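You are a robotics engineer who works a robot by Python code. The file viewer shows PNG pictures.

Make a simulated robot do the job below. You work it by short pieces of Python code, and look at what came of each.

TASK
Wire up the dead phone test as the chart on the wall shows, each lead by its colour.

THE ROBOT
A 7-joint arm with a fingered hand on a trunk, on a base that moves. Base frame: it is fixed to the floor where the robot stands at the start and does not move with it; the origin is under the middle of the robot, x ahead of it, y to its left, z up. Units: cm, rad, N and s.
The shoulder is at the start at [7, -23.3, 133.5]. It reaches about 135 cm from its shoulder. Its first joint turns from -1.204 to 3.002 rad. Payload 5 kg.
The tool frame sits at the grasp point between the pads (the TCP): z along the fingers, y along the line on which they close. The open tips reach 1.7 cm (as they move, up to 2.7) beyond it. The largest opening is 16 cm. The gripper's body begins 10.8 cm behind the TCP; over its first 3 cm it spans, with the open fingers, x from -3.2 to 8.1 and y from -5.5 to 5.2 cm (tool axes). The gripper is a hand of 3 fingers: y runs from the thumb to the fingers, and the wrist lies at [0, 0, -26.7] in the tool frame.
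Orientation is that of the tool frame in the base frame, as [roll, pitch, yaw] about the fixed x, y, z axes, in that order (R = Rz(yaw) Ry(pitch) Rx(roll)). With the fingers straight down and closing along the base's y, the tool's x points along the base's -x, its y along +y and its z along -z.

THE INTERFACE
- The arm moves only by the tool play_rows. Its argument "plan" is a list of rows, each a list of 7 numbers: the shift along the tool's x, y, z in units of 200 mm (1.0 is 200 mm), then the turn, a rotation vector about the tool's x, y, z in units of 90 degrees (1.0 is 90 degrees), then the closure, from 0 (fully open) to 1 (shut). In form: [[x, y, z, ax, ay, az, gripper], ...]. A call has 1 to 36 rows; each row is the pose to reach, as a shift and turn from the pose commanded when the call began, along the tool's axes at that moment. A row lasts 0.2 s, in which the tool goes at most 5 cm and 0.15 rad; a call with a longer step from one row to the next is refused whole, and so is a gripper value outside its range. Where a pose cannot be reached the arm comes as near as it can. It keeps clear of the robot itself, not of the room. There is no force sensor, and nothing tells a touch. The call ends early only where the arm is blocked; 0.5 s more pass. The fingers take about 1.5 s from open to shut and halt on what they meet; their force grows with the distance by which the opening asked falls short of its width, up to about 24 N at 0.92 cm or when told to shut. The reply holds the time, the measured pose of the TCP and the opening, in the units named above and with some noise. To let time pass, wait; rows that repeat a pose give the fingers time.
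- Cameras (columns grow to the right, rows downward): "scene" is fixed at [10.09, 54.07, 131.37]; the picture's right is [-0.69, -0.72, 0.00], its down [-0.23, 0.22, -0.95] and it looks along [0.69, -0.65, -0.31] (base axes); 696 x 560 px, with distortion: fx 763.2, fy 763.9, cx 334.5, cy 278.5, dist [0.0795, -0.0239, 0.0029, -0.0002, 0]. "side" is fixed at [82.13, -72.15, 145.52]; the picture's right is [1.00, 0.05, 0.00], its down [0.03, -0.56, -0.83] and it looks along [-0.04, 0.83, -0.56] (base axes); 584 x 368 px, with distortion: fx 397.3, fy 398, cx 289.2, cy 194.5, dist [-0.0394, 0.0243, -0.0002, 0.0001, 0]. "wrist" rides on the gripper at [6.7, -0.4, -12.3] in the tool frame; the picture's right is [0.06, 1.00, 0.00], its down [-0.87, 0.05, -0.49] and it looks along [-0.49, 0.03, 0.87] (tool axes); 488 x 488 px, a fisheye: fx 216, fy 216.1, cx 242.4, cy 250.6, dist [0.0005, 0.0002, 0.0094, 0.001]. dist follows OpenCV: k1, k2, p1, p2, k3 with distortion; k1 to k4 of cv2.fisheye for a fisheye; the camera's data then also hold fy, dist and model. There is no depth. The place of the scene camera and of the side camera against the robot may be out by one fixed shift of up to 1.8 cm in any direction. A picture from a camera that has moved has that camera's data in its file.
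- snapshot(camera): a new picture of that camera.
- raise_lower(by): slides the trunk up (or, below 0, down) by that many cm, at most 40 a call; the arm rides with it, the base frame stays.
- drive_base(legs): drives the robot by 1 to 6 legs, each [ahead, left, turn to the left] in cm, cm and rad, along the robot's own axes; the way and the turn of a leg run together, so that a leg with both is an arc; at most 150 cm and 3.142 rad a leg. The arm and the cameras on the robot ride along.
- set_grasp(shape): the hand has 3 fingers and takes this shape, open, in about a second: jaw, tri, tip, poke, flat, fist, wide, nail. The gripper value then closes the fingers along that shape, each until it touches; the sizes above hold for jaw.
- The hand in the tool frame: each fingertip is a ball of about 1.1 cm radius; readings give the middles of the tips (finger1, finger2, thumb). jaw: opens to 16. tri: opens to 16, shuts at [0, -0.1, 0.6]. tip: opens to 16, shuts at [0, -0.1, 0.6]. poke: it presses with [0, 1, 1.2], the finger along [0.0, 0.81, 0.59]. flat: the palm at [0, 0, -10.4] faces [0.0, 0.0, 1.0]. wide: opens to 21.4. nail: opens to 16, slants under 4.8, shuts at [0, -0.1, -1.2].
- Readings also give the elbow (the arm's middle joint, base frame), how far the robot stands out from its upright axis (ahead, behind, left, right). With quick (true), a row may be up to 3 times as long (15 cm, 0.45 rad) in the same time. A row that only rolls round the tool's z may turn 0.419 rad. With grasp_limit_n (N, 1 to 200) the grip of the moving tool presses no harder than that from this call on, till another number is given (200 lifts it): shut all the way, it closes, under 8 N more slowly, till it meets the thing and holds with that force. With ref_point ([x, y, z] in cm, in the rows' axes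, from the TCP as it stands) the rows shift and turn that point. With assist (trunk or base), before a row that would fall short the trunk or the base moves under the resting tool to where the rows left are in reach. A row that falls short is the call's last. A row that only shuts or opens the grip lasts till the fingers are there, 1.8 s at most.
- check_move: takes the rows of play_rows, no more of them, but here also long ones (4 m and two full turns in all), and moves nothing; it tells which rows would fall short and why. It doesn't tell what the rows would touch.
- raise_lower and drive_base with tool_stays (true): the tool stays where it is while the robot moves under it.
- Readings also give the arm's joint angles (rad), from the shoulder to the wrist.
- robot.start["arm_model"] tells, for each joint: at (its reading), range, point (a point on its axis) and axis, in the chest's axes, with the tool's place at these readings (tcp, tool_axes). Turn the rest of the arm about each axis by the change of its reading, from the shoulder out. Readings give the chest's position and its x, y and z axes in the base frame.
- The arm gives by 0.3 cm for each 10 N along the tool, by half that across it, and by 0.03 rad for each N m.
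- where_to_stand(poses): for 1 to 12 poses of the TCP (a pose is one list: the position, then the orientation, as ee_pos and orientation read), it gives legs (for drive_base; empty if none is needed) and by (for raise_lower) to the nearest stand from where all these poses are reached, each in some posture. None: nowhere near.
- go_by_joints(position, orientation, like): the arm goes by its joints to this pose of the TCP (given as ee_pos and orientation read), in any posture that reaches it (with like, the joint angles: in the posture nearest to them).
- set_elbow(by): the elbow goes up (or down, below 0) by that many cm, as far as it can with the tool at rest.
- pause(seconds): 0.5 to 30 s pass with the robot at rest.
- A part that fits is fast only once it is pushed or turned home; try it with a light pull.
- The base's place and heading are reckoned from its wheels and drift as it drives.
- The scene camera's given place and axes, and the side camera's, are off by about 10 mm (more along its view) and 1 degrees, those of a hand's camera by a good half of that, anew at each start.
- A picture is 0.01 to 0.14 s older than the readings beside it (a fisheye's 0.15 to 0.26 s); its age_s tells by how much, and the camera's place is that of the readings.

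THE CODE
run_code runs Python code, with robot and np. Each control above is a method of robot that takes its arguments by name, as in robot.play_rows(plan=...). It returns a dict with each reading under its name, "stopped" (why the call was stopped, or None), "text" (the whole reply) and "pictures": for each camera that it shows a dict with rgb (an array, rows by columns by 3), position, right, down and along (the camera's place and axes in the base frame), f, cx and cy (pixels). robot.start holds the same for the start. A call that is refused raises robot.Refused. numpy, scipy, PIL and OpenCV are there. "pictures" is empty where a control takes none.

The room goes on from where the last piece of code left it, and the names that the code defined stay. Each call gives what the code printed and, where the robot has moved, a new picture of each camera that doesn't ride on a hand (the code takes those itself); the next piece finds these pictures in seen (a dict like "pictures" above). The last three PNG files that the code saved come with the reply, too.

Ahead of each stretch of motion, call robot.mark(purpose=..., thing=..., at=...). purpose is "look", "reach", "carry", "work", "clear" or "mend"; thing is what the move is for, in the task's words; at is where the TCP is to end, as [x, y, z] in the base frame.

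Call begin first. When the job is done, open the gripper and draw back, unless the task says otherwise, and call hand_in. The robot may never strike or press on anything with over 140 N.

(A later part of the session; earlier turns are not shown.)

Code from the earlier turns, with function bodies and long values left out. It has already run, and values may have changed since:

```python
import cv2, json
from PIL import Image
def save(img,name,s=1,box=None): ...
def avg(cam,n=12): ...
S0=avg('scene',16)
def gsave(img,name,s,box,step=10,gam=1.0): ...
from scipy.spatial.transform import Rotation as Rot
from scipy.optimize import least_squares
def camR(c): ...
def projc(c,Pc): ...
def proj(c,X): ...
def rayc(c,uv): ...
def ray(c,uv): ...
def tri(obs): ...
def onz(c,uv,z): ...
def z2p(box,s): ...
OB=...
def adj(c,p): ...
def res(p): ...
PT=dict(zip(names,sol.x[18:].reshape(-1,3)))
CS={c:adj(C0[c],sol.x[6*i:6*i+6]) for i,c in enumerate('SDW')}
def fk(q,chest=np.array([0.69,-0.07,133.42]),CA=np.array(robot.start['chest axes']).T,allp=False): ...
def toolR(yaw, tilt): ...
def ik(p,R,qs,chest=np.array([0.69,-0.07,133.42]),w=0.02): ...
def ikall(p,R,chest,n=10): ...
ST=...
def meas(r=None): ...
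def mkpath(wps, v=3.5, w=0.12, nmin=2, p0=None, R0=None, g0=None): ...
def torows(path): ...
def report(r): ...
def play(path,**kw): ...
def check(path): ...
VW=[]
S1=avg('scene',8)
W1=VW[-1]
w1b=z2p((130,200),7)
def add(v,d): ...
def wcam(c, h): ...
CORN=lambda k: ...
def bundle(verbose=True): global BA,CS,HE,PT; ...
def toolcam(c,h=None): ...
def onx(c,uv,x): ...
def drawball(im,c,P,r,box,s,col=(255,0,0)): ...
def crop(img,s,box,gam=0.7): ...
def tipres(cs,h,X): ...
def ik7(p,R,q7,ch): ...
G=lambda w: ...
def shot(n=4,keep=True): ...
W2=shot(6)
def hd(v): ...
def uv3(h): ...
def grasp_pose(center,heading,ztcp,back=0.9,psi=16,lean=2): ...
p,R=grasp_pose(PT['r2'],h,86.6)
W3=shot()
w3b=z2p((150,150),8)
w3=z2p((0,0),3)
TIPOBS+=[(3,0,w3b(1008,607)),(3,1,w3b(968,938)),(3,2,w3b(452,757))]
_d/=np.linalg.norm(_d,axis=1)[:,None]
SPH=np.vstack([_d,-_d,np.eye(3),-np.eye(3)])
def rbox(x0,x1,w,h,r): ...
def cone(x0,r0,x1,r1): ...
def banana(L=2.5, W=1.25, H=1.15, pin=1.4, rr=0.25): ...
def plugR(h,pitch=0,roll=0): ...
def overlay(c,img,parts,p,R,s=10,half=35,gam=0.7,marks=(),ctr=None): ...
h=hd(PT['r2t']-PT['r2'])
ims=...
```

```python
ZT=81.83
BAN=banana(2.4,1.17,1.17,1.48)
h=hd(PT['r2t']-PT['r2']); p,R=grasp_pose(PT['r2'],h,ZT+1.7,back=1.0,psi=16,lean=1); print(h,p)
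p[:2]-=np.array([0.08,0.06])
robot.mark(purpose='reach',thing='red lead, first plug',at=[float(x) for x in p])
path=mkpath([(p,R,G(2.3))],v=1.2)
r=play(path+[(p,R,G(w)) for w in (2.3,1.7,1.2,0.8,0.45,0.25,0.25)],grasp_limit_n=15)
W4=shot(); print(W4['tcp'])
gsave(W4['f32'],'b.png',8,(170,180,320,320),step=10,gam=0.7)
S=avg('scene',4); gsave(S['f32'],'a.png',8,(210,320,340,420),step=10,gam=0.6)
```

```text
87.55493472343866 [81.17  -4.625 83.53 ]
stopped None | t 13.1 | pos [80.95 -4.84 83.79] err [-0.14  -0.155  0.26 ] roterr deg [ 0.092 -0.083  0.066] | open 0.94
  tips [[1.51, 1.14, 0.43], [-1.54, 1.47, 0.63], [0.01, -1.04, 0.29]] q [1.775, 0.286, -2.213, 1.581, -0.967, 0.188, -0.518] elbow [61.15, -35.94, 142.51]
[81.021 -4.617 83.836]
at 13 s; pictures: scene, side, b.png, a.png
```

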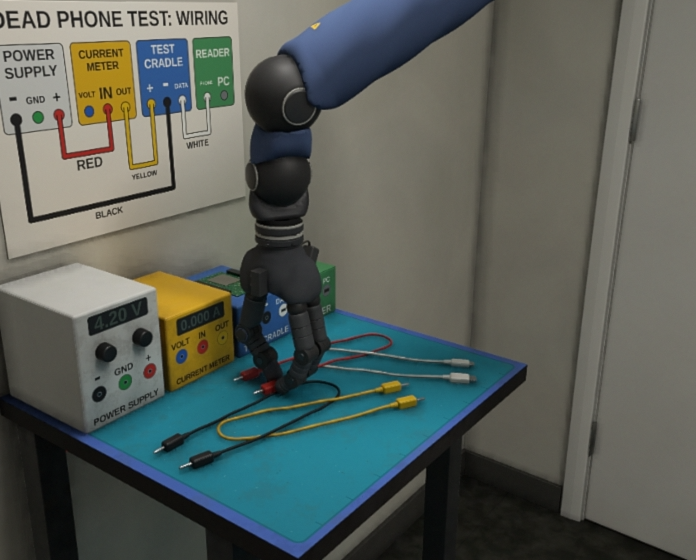

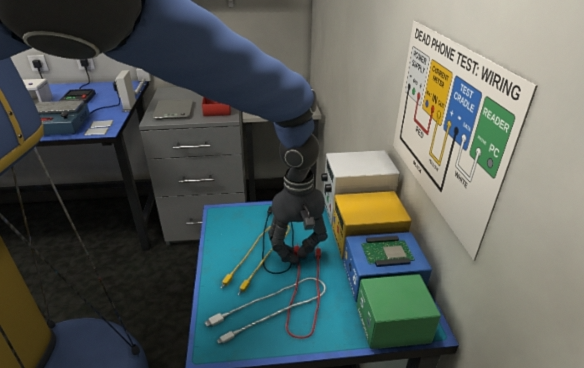

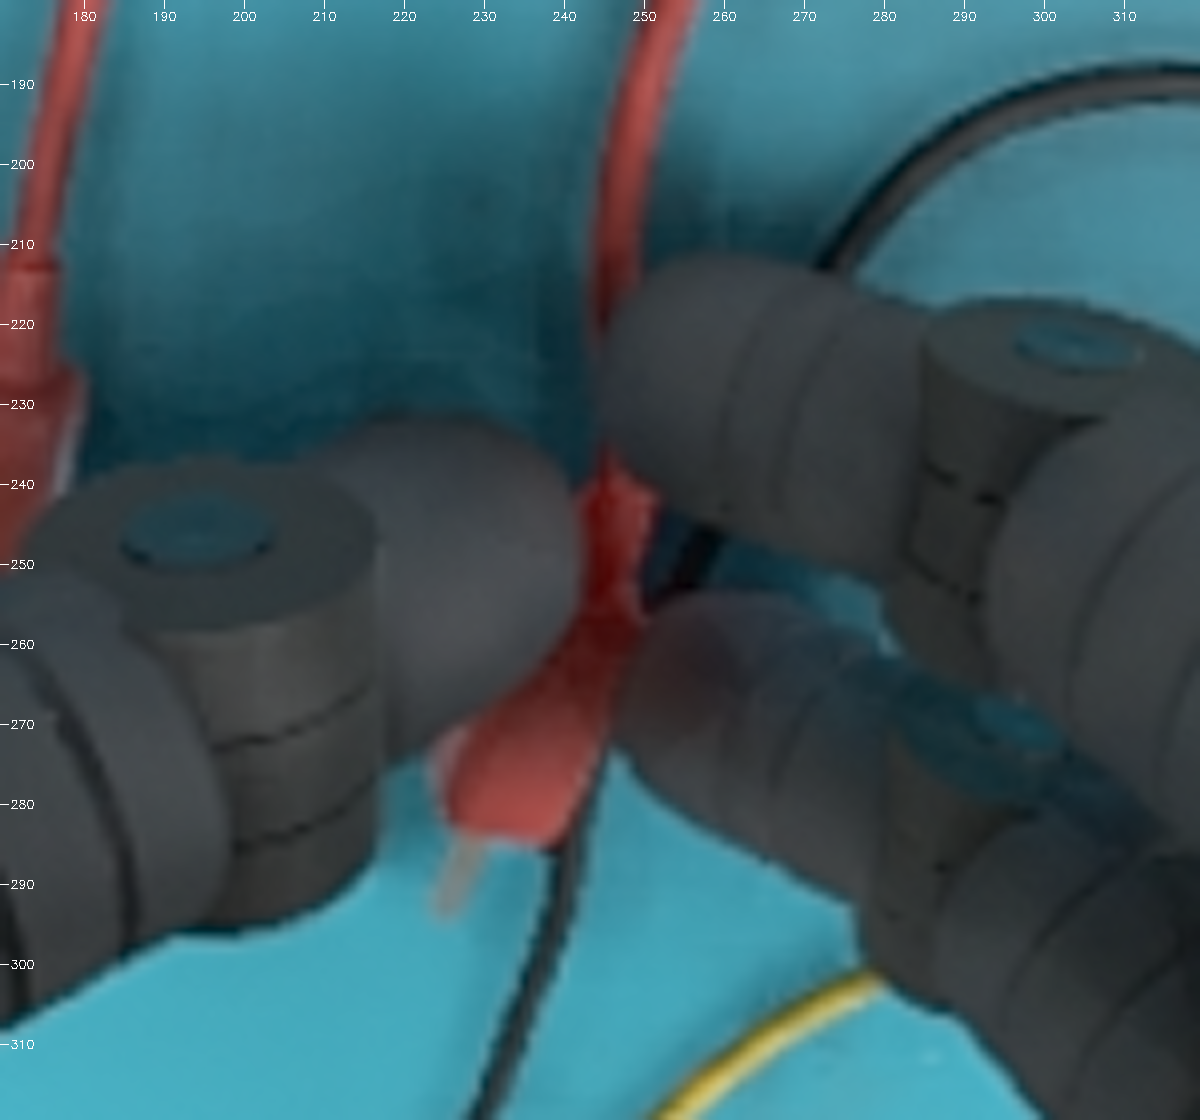

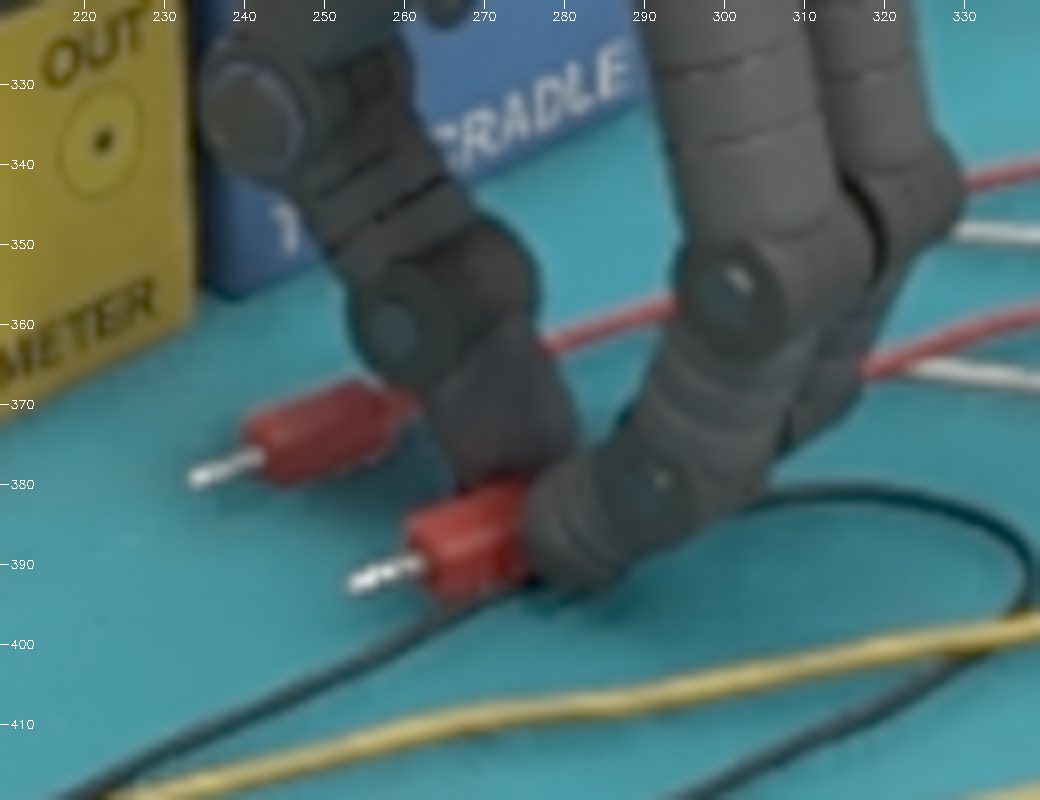

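```python
c4=wcam(W4,HE); w4b=z2p((170,180),8)
for X,Y in [(830,260),(712,535),(690,580),(572,850),(530,990),(480,1115)]: print('black',onz(c4,w4b(X,Y),82.0))
for X,Y in [(670,10),(620,200),(615,300),(610,460)]: print('red cord',onz(c4,w4b(X,Y),82.2))
print('tip',onz(c4,w4b(443,915),82.41),'front',onz(c4,w4b(490,800),82.41))
print('tips',[W4['tcp']+W4['Rt']@t for t in W4['tips']])
for X,Y in [(985,490),(905,720),(855,860),(840,960),(760,1120),(680,1270)]: print('black before',onz(CS[3],w3b(X,Y),82.0))
ims=[overlay(c4,W4['f32'],BAN,PT['r2'],plugR(h),10,40),overlay(CS['S'],S['f32'],BAN,PT['r2'],plugR(h),16,25)]
Image.fromarray(np.hstack(ims)).save('a.png')
gsave(W4['f32'],'b.png',3,(0,0,488,488),step=20,gam=0.8)
print(ST['last']['text'])
```

```text
black [79.492 -7.1   82.   ]
black [79.576 -4.358 82.   ]
black [79.612 -3.861 82.   ]
black [79.712 -0.536 82.   ]
black [79.571  1.486 82.   ]
black [79.557  3.636 82.   ]
red cord [81.412 -8.721 82.2  ]
red cord [81.311 -7.132 82.2  ]
red cord [81.091 -6.302 82.2  ]
red cord [80.693 -4.897 82.2  ]
tip [80.791  0.342 82.41 ] front [80.728 -1.226 82.41 ]
tips [array([80.275, -6.347, 83.375]), array([79.226, -3.461, 83.227]), array([82.033, -4.373, 83.55 ])]
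black before [79.092 -6.085 82.   ]
black before [78.985 -3.392 82.   ]
black before [78.917 -1.566 82.   ]
black before [78.631 -0.214 82.   ]
black before [78.773  2.415 82.   ]
black before [78.979  5.334 82.   ]
clock: 13.1
ee_pos: [80.95, -4.84, 83.79]
orientation: [-3.135, 0.018, -1.333]
gripper_width: 0.94
shape: tip
fingertips: [[1.51, 1.14, 0.43], [-1.54, 1.47, 0.63], [0.01, -1.04, 0.29]]
joint angles: [1.775, 0.286, -2.213, 1.581, -0.967, 0.188, -0.518]
elbow: [61.15, -35.94, 142.51]
joints allow a turn about the tool's z of: [3.665, -2.618]
trunk travel left (down, up): [-72.5, 21.5]
robot x, y, heading: [-0.06, 0.1, -0.0]
stands out: [88.2, 28.0, 28.0, 46.2]
chest position: [0.64, -0.41, 133.56]
chest axes: [[1.0, 0.0, -0.0051], [0.0, 1.0, 0.0026], [0.0051, -0.0026, 1.0]]
at 13 s; pictures: a.png, b.png
```

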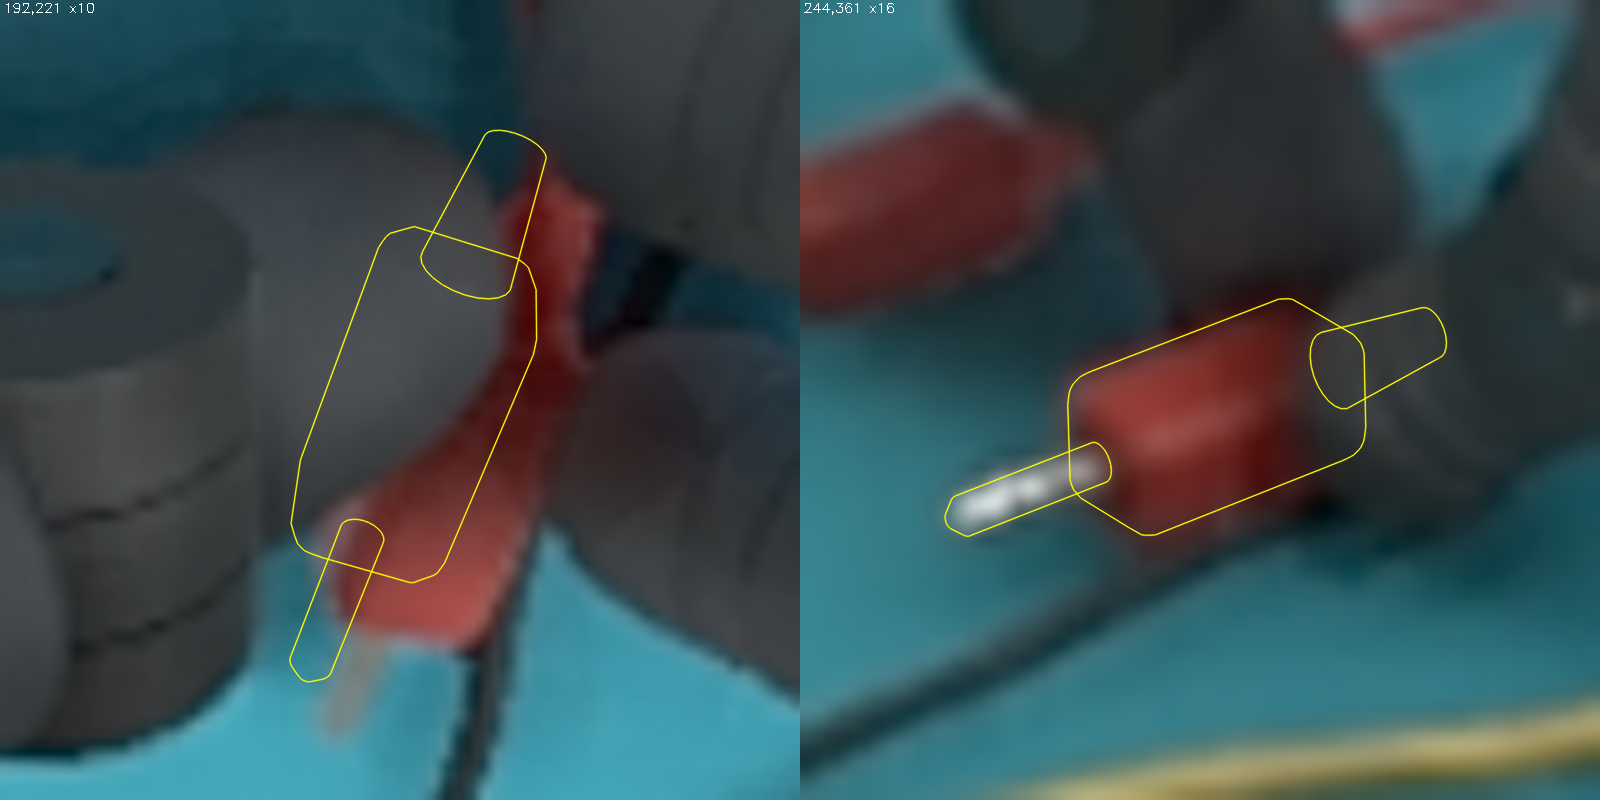

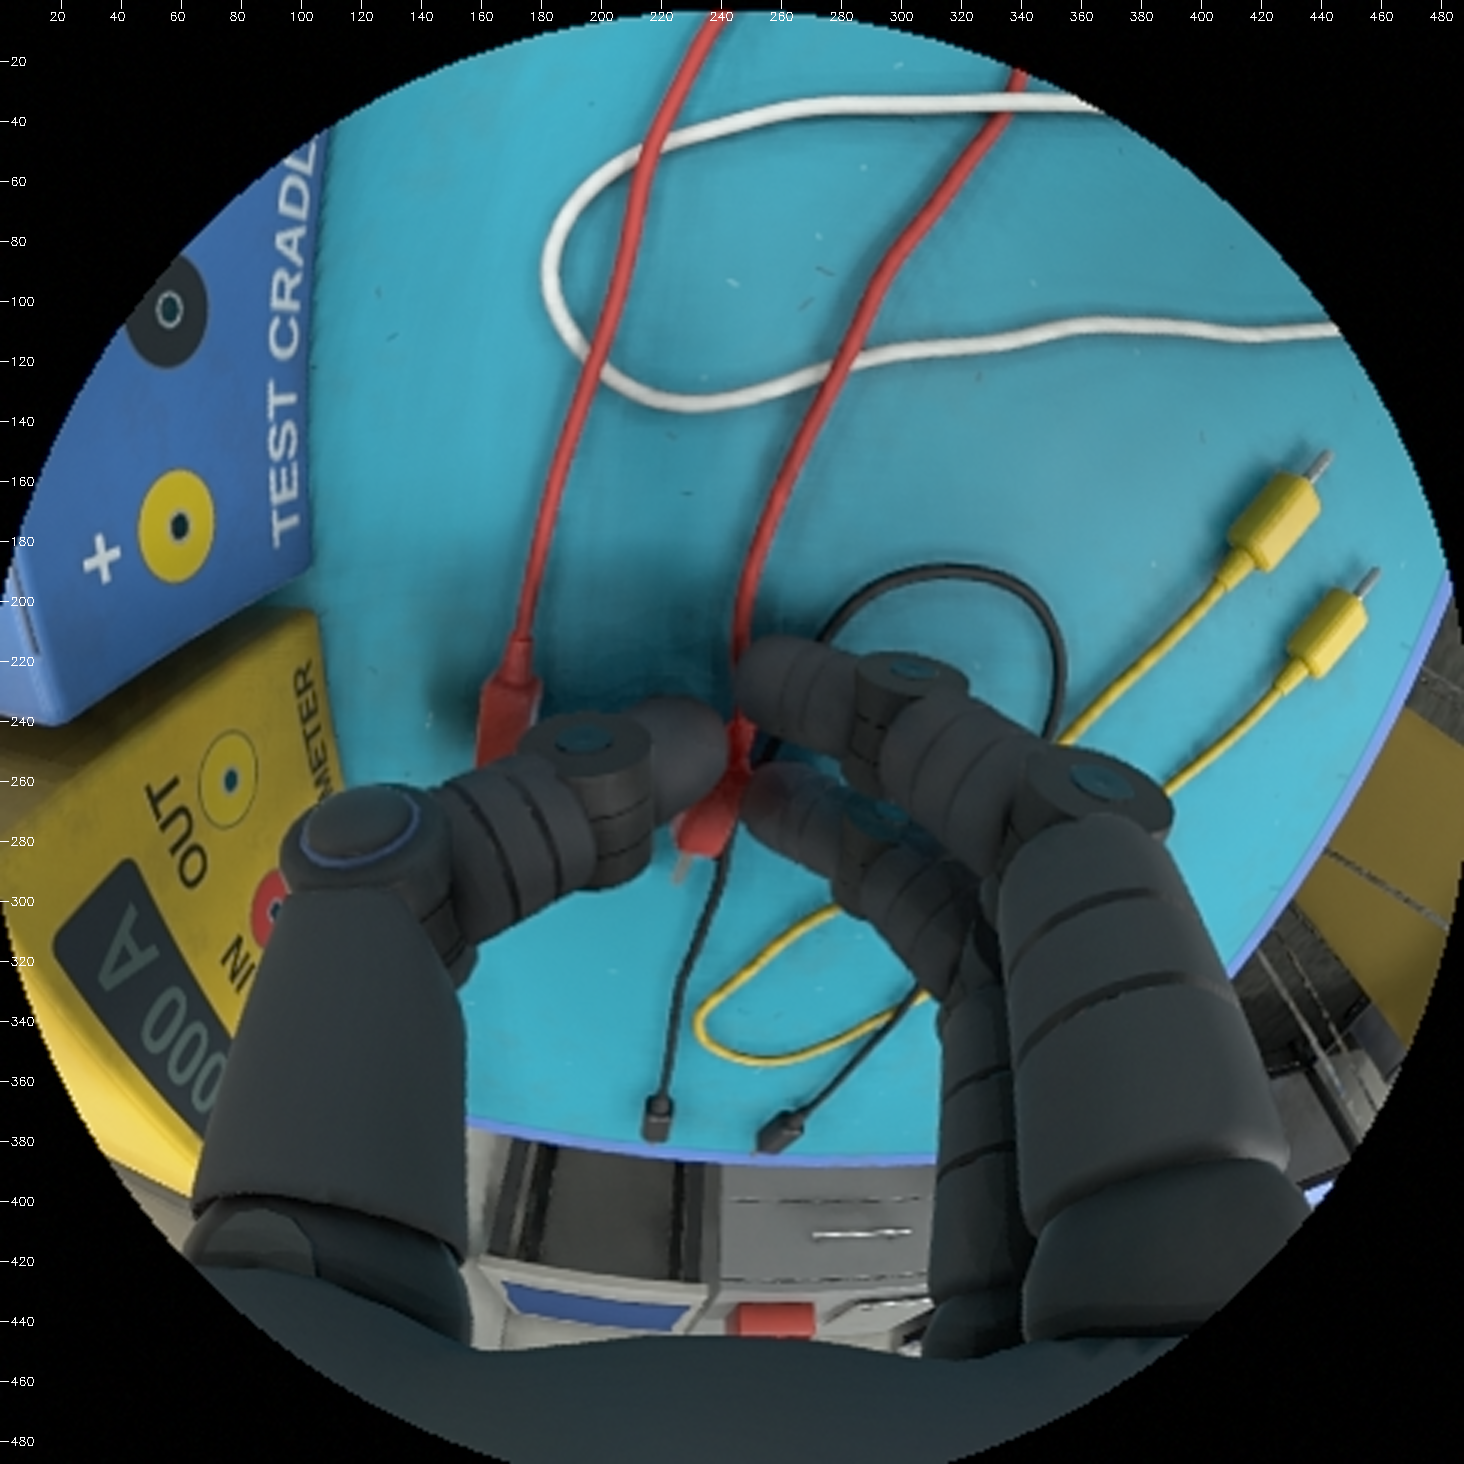

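```python
p=ST['p']+np.array([-0.65,-0.1,0.1]); R=ST['R']
robot.mark(purpose='mend',thing='red lead, first plug',at=[float(x) for x in p])
p0=ST['p'].copy()
path=[(p0+(p-p0)*a,R,G(w)) for a,w in [(0,1.0),(0.15,1.8),(0.4,2.6),(0.7,3.3),(1,3.8),(1,3.8)]]
r=play(path)
```

```text
stopped None | t 14.8 | pos [80.37 -4.81 83.79] err [-0.07  -0.025  0.16 ] roterr deg [0.009 0.015 0.182] | open 3.24
  tips [[1.53, 2.3, 0.41], [-1.46, 2.07, 0.44], [-0.04, -2.18, 0.22]] q [1.775, 0.291, -2.211, 1.6, -0.969, 0.178, -0.508] elbow [61.31, -36.65, 142.22]
at 15 s; pictures: scene, side
```

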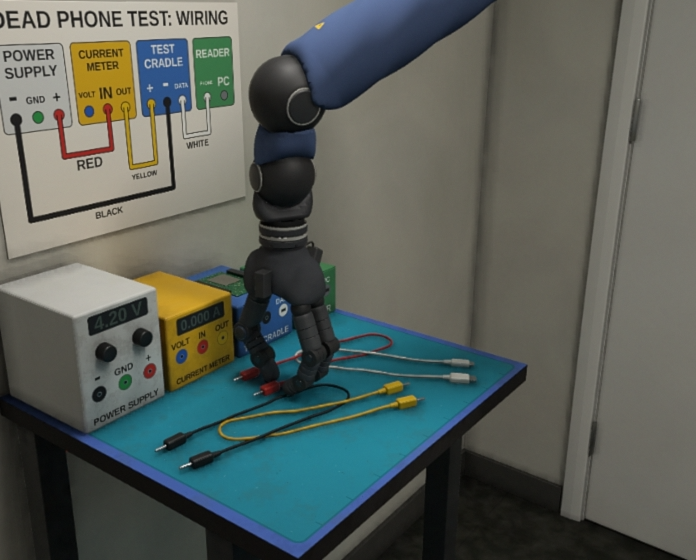

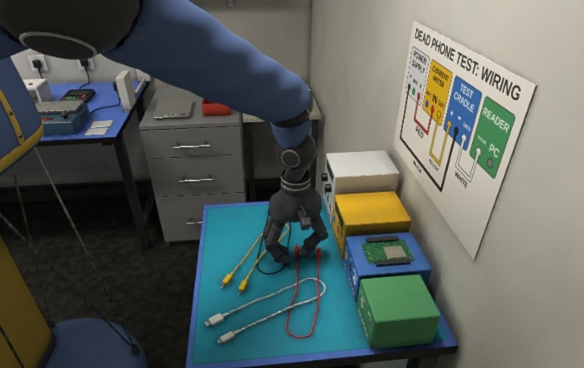

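```python
W5=shot(); print(W5['tcp'],[W5['tcp']+W5['Rt']@t for t in W5['tips']])
gsave(W5['f32'],'b.png',7,(160,170,330,340),step=10,gam=0.7)
S=avg('scene',4); gsave(S['f32'],'a.png',8,(210,330,350,430),step=10,gam=0.6)
```

```text
[80.467 -4.821 83.862] [array([78.602, -6.851, 83.413]), array([78.109, -3.893, 83.431]), array([82.574, -4.256, 83.658])]
at 15 s; pictures: b.png, a.png
```

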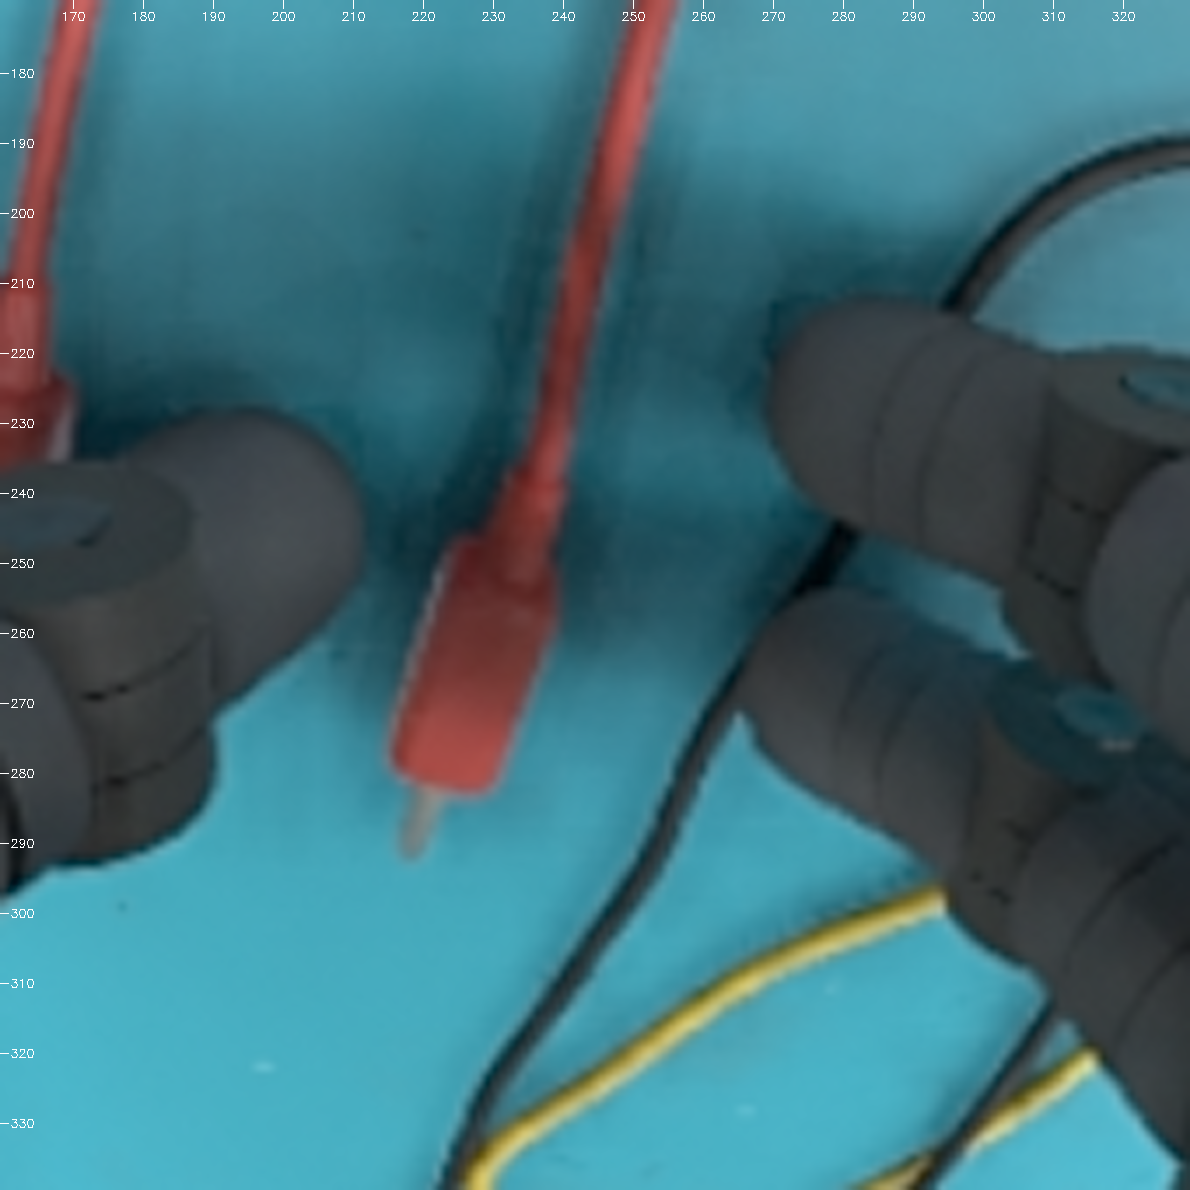

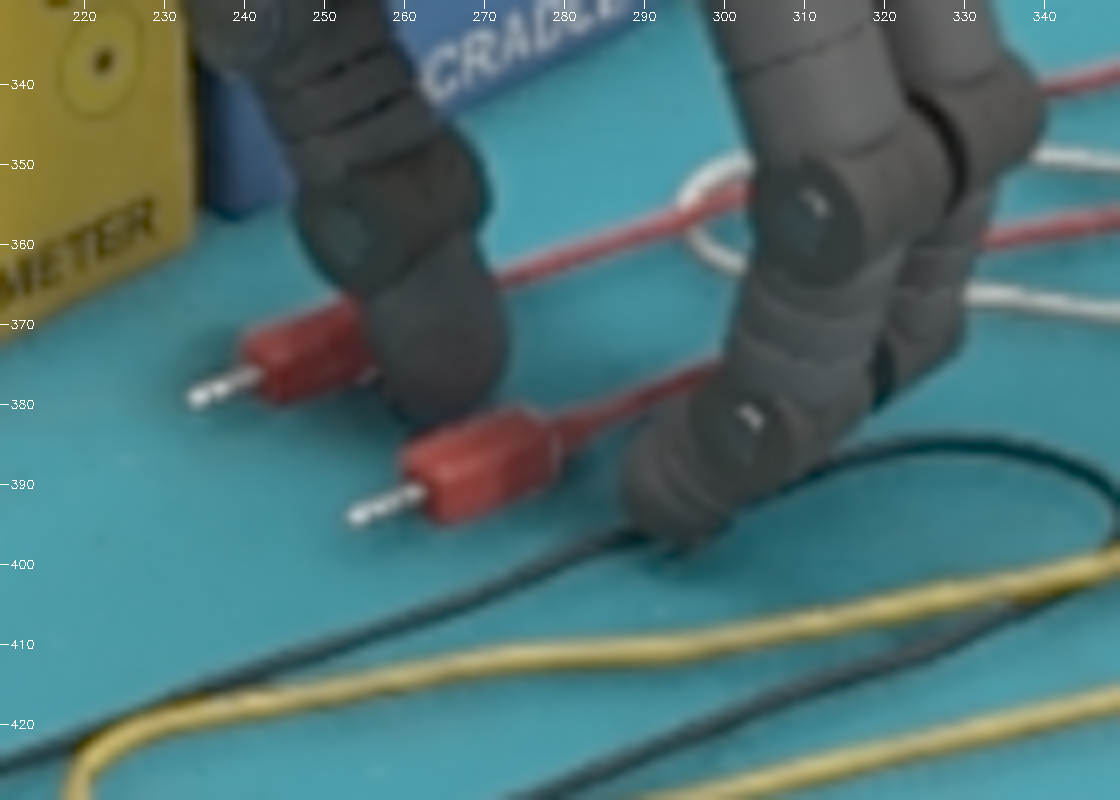

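```python
def intool(c,v):
    q=dict(c); R=VW[v]['Rt'].T@camR(c); q['position']=VW[v]['Rt'].T@(c['position']-VW[v]['tcp']); q['right'],q['down'],q['along']=R.T; return q
t1=toolcam(W1); s1=intool(CS['S'],1)
box=np.array((205,235,265,295)); im=crop(S1['f32'],14,box,0.5); drawball(im,s1,W1['tips'][2],1.2,box,14)
box2=np.array((170,225,230,285)); im2=crop(W1['f32'],14,box2,0.6); drawball(im2,t1,W1['tips'][2],1.2,box2,14)
Image.fromarray(np.hstack([im,im2])).save('a.png')
s5=CS['S']; box=np.array((240,355,320,410)); im=crop(S['f32'],16,box,0.5)
for t,rr in zip([[1.5,2.95,0.5],[-1.5,2.95,0.5],[0,-3.0,0.4]],(1.1,1.1,1.2)): drawball(im,s5,W5['tcp']+W5['Rt']@np.array(t),rr,box,16)
Image.fromarray(im).save('b.png')
for x in (0.5,0.7,0.9): print(x,onx(t1,w1b(522,300),x),onx(t1,w1b(988,492),x-1.5),onx(t1,w1b(1035,180),x+1.5))
c5=wcam(W5,HE); w5b=z2p((160,170),7)
for X,Y in [(1050,190),(955,300),(830,560),(740,685),(660,850),(490,1100)]: print('black',onz(c5,w5b(X,Y),82.0))
print('plug',onz(c5,w5b(475,665),82.41),onz(c5,w5b(410,858),82.41))
```

```text
0.5 [ 0.5   -2.206  0.015] [-1.     2.006 -0.394] [ 2.     2.045 -0.283]
0.7 [ 0.7   -2.14  -0.362] [-0.8    1.948 -0.686] [ 2.2    1.948 -0.77 ]
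0.9 [ 0.9   -2.074 -0.739] [-0.6    1.891 -0.978] [ 2.4    1.852 -1.256]
black [77.033 -9.093 82.   ]
black [77.479 -7.767 82.   ]
black [77.588 -4.735 82.   ]
black [77.937 -2.993 82.   ]
black [78.001 -0.509 82.   ]
black [78.706  4.554 82.   ]
plug [80.773 -2.674 82.41 ] [80.801  0.138 82.41 ]
at 15 s; pictures: a.png, b.png
```

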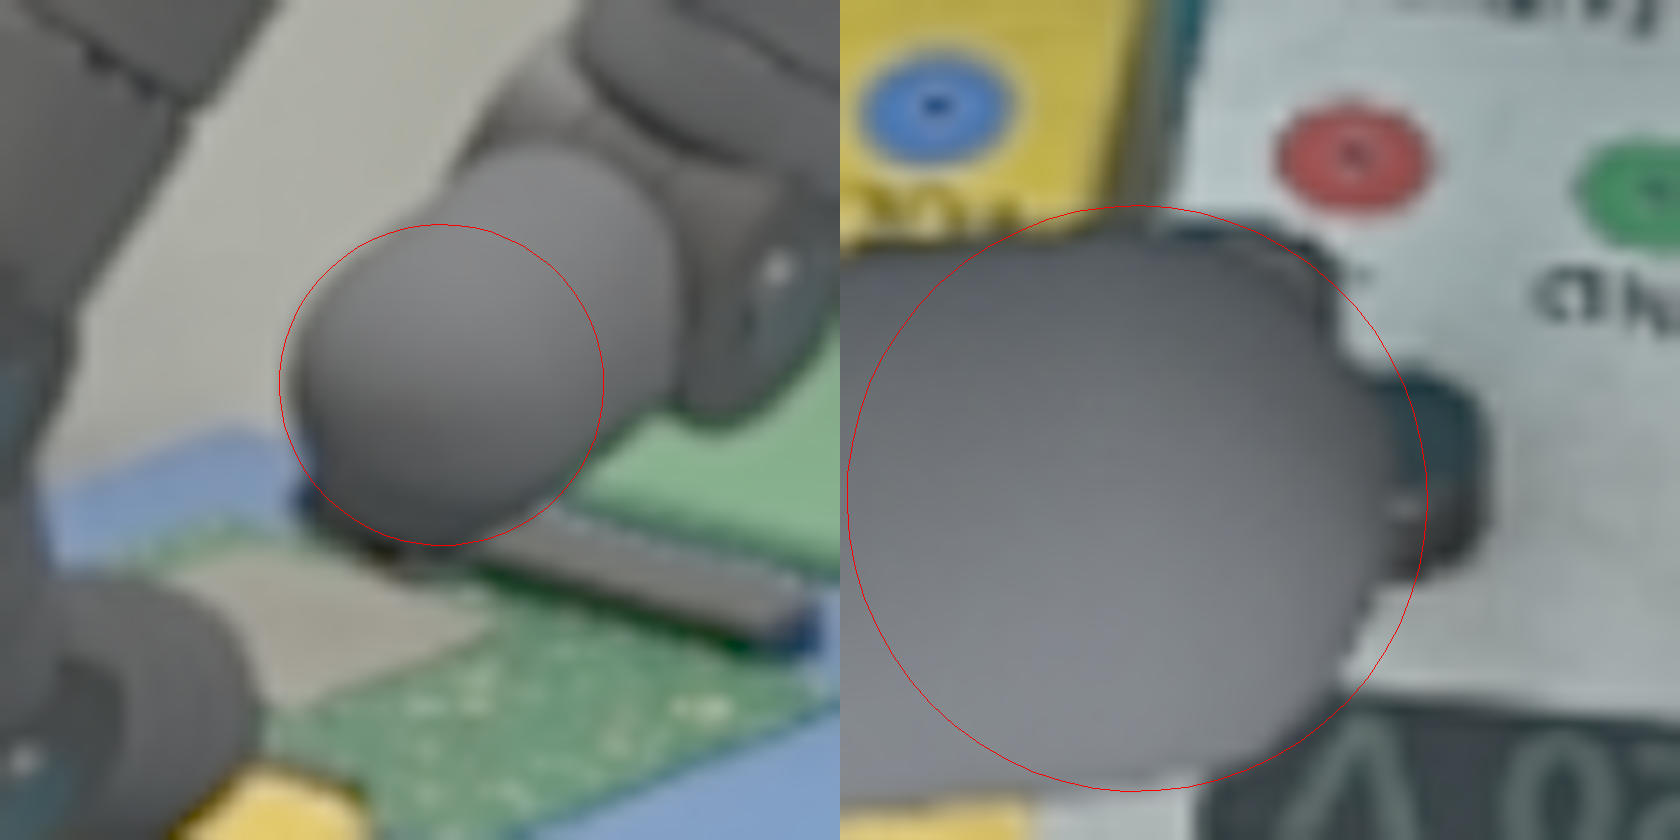

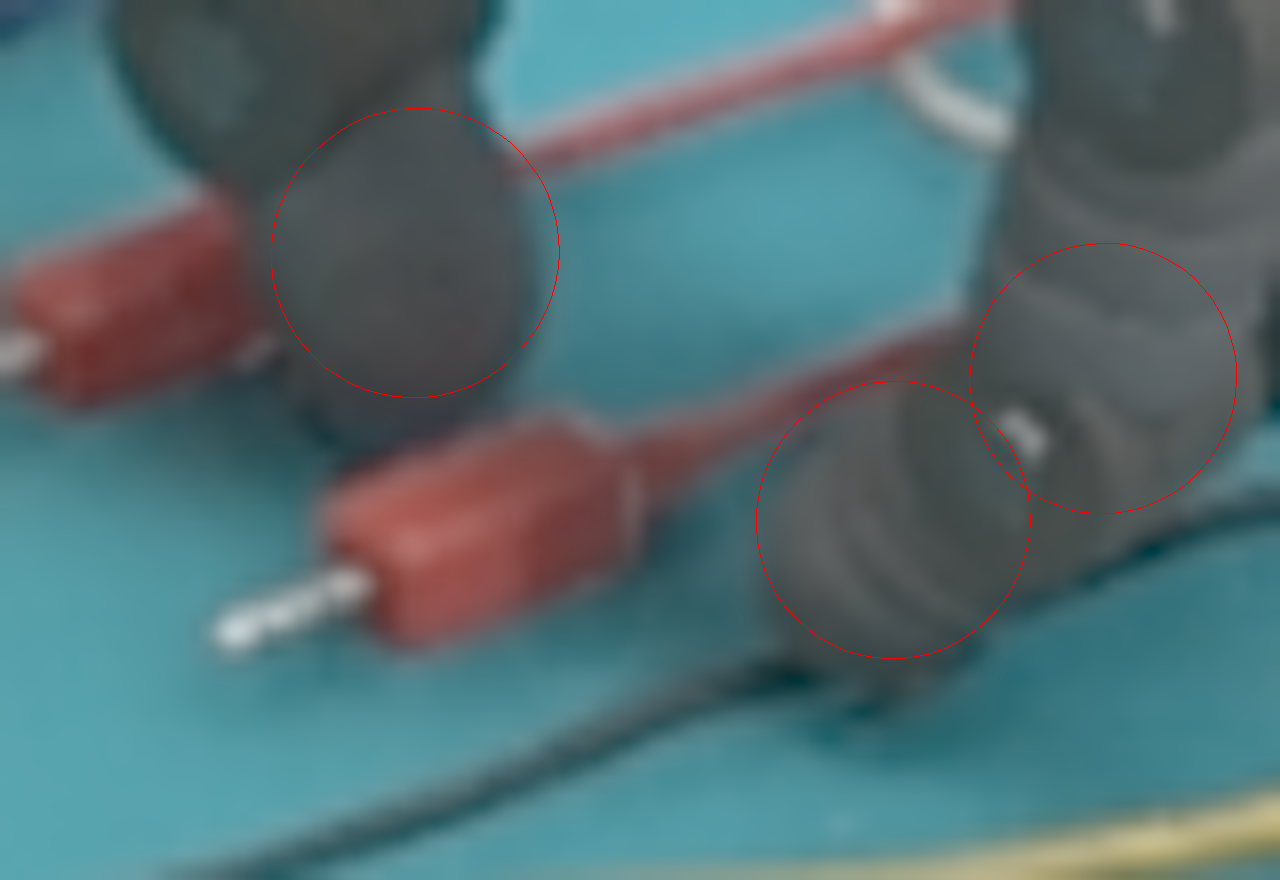

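```python
def fitball(obs,X0,r):
    # obs: list of (cam, [edge pixels])
    def res(X):
        o=[]
        for c,pts in obs:
            d=X-c['position']; L=np.linalg.norm(d)
            for uv in pts: o.append((np.arccos(ray(c,uv)@d/L)-np.arcsin(r/L))*c['f'])
        return np.array(o)
    s=least_squares(res,X0); return s.x,s.fun
sb5=z2p((240,355),16)
Fw=[w5b(*a) for a in [(737,685),(745,650),(765,618),(800,594),(755,735),(790,768)]]
Fs=[sb5(*a) for a in [(757,540),(765,480),(800,425),(770,610),(810,660)]]
Tw=[w5b(*a) for a in [(363,530),(350,478),(310,432),(245,408),(350,585),(320,628)]]
Ts=[sb5(*a) for a in [(533,290),(525,350),(528,230),(285,300),(290,360)]]
for r_ in (1.0,1.1):
  for nm,a,b,X0 in [('F',Fw,Fs,[77.6,-4,83.3]),('T',Tw,Ts,[83.3,-4,83.3])]:
    X,f=fitball([(c5,a),(CS['S'],b)],np.array(X0),r_); print(r_,nm,X,W5['Rt'].T@(X-W5['tcp']),f.round(1))
print('nail on mat',onz(CS['S'],sb5(872,708),81.83),onz(CS['S'],sb5(872,708),82.1))
X,rr=tri([(c5,w5b(410,858)),(CS['S'],sb5(215,637))]); print('pin',X,rr)
X,rr=tri([(c5,w5b(475,665)),(CS['S'],sb5(480,533))]); print('body',X,rr)
for nm,a,b in [('speck',w5b(263,1066),None)]: print(onz(c5,a,81.83))
gsave(S['f32'],'a.png',20,(250,370,310,405),step=5,gam=0.45)
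```

```text
1.0 F [77.356 -4.011 83.14 ] [-1.521  2.831  0.727] [ 0.2 -0.  -0.1 -0.3 -0.4 -0.6 -0.1  0.3  1.   0.2  0.6]
1.0 T [83.208 -3.993 83.047] [-0.134 -2.854  0.837] [-0.1 -0.2  0.3  2.   0.4  1.7 -0.3 -0.4  0.8  0.9  1.1]
1.1 F [77.242 -4.06  83.169] [-1.502  2.953  0.697] [ 0.6  0.3 -0.1 -0.9 -0.3 -1.1 -0.1  0.3  0.7  0.2  0.3]
1.1 T [83.303 -3.981 83.14 ] [-0.125 -2.95   0.745] [-0.  -0.1 -0.   0.8  0.   0.7 -0.6 -0.3  0.1 -0.4  0.2]
nail on mat [77.145 -3.728 81.83 ] [76.773 -3.411 82.1  ]
pin [80.801  0.078 82.468] [array([ 0.1, -0.1]), array([-0.1, -0. ])]
body [80.776 -2.654 82.392] [array([-0.1,  0.1]), array([0.1, 0. ])]
[81.809  5.133 81.83 ]
at 15 s; pictures: a.png
```

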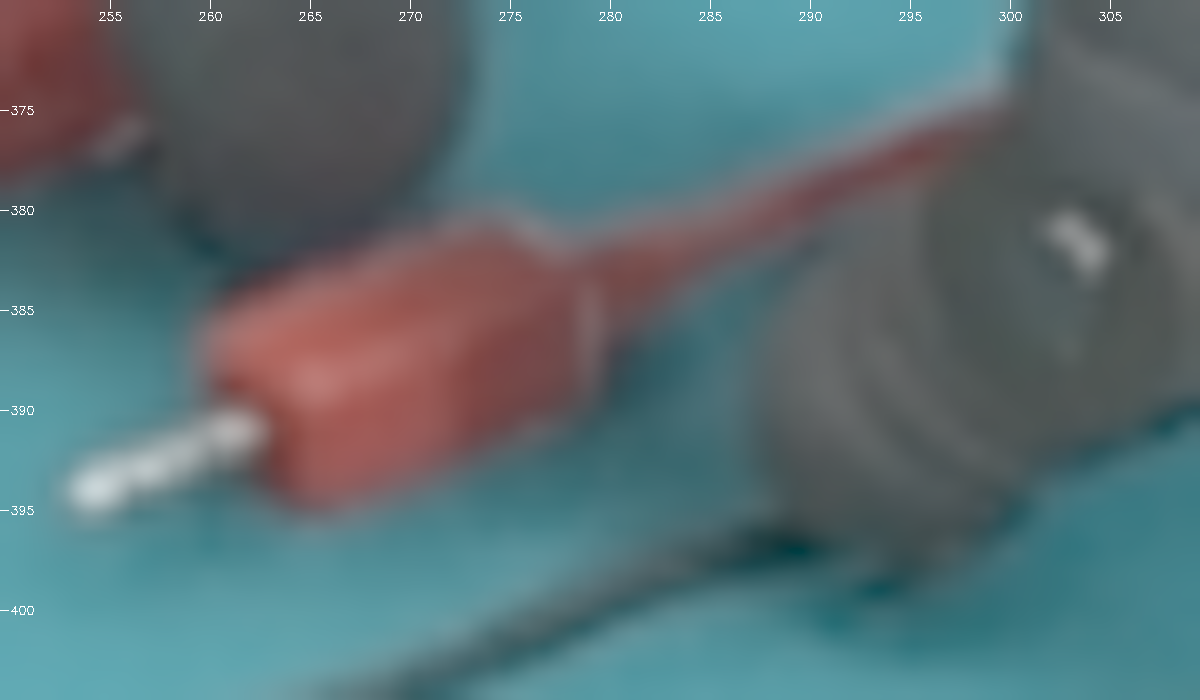

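```python
ZG=83.97
ctr=np.array([80.775,-2.66,82.41]); h=89.4
p,R=grasp_pose(ctr,h,ZG,back=0.65,psi=18,lean=0.5); print(p)
robot.mark(purpose='mend',thing='red lead, first plug',at=[float(x) for x in p])
p0=ST['p'].copy(); R0=ST['R']; up=np.array([0,0,1.0])
path=[(p0+0.6*up,R0,G(3.8)),(p0+1.1*up,R0,G(3.4)),((p0+p)/2+1.05*up,R,G(2.6)),(p+0.9*up,R,G(1.9)),(p+0.8*up,R,G(1.8)),(p+0.6*up,R,G(1.8)),(p+0.3*up,R,G(1.8)),(p+0.1*up,R,G(1.8))]
r=play(path)
```

```text
[80.998 -4.05  83.97 ]
stopped None | t 17.8 | pos [80.94 -3.91 84.25] err [-0.058  0.14   0.18 ] roterr deg [ 0.218  0.014 -0.11 ] | open 1.76
  tips [[1.56, 1.91, 0.6], [-1.51, 1.89, 0.59], [0.0, -2.12, 0.52]] q [1.78, 0.272, -2.213, 1.581, -0.972, 0.194, -0.569] elbow [61.35, -35.38, 142.62]
at 18 s; pictures: scene, side
```

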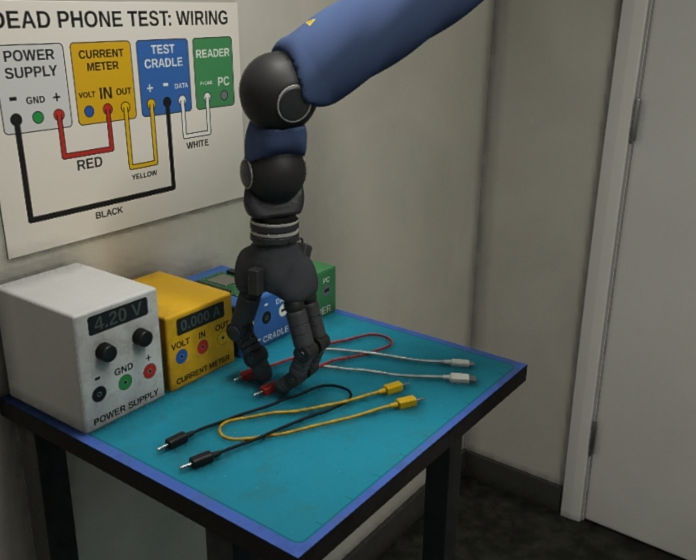

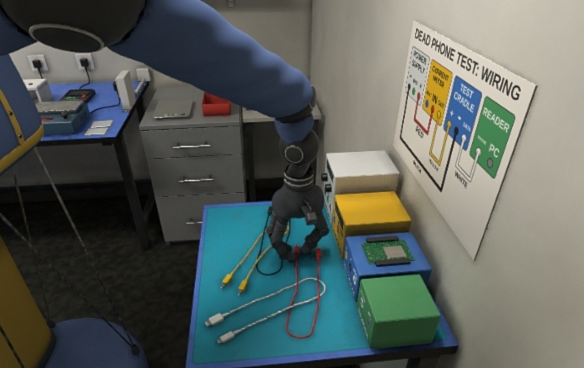

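```python
W6=shot(); print(W6['tcp'],[W6['tcp']+W6['Rt']@t for t in W6['tips']])
gsave(W6['f32'],'b.png',8,(180,190,310,320),step=10,gam=0.7)
```

```text
[80.957 -4.055 84.194] [array([79.6  , -6.106, 83.567]), array([78.701, -3.171, 83.617]), array([82.98 , -3.414, 83.682])]
at 18 s; pictures: b.png
```

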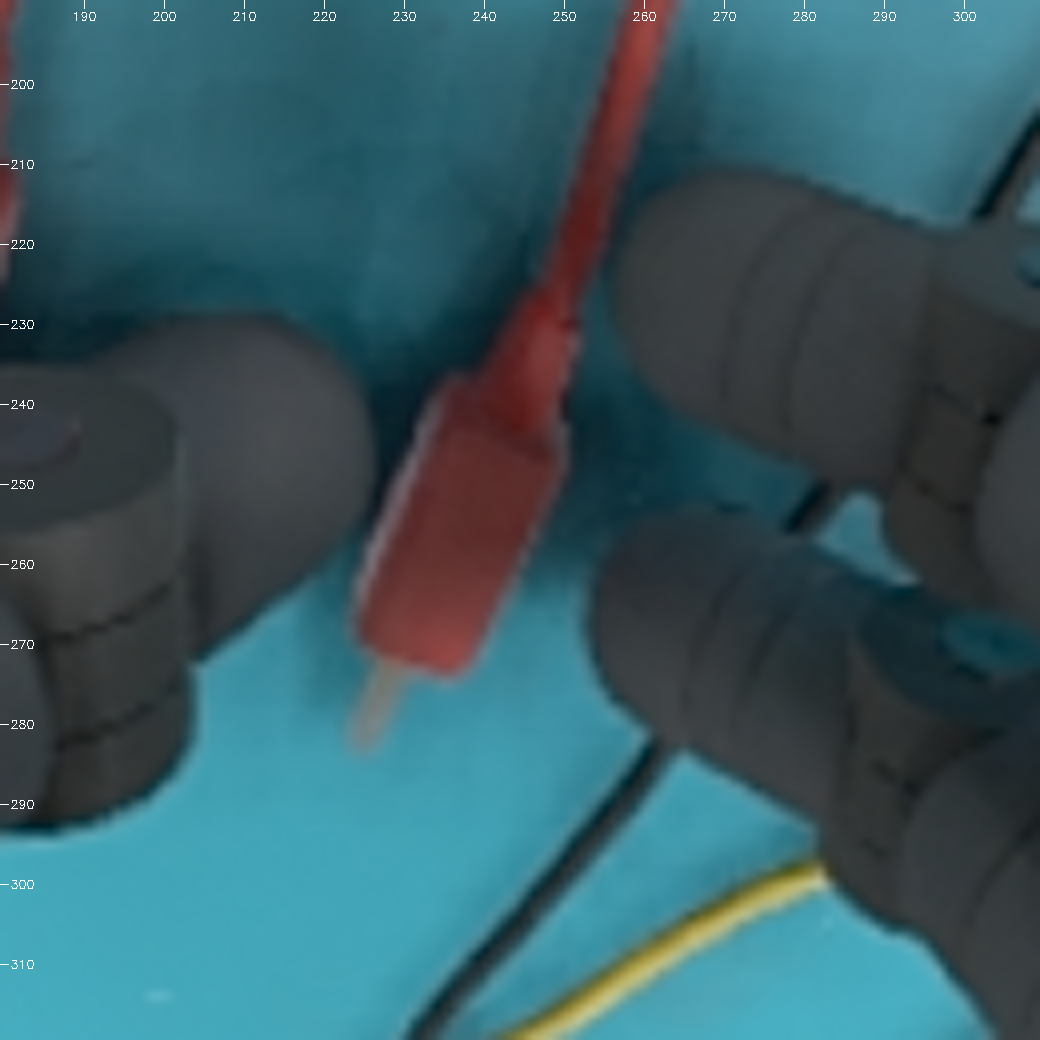

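```python
c6=wcam(W6,HE); w6b=z2p((180,190),8)
pc=onz(c6,w6b(457,528),82.41); pt=onz(c6,w6b(362,752),82.41); print(pc,pt,hd(pt-pc))
Fw=[w6b(*a) for a in [(588,620),(600,565),(640,525),(600,685),(640,732)]]; Tw=[w6b(*a) for a in [(373,450),(355,385),(305,330),(360,510),(325,565)]]
for nm,a,t in [('F',Fw,W6['tips'][1]),('T',Tw,W6['tips'][2])]:
    X0=W6['tcp']+W6['Rt']@t
    def res(x):
        X=np.r_[x,X0[2]-0.2]; d=X-c6['position']; L=np.linalg.norm(d); return [(np.arccos(ray(c6,uv)@d/L)-np.arcsin(1.1/L))*216 for uv in a]
    s=least_squares(res,X0[:2]); print(nm,s.x,X0,s.fun.round(1))
```

```text
[80.699 -2.665 82.41 ] [80.696  0.12  82.41 ] 90.05161818578499
F [78.467 -3.092] [78.701 -3.171 83.617] [-0.2  0.3 -0.1 -0.   0.1]
T [82.791 -3.342] [82.98  -3.414 83.682] [-0.2 -0.2  0.5 -0.3  0.6]
at 18 s; pictures: none, as the robot has not moved
```

```python
p=ST['p']+np.array([0.05,-0.08,-0.27]); R=ST['R']
robot.mark(purpose='reach',thing='red lead, first plug',at=[float(x) for x in p])
r=play([(p,R,G(w)) for w in (1.8,1.5,1.1,0.7,0.3,0.0,0.0)],grasp_limit_n=16)
W7=shot(); print(W7['tcp'])
gsave(W7['f32'],'b.png',8,(180,190,310,320),step=10,gam=0.7)
S=avg('scene',4); gsave(S['f32'],'a.png',14,(240,355,320,410),step=10,gam=0.55)
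```

```text
stopped None | t 20.3 | pos [81.01 -4.04 83.98] err [-0.038  0.09   0.18 ] roterr deg [ 0.252 -0.095 -0.111] | open 0.75
  tips [[1.47, 1.19, 0.56], [-1.5, 1.31, 0.58], [-0.02, -1.37, 0.37]] q [1.778, 0.272, -2.213, 1.58, -0.97, 0.192, -0.571] elbow [61.24, -35.55, 142.78]
[81.05  -4.175 84.021]
at 20 s; pictures: scene, side, b.png, a.png
```

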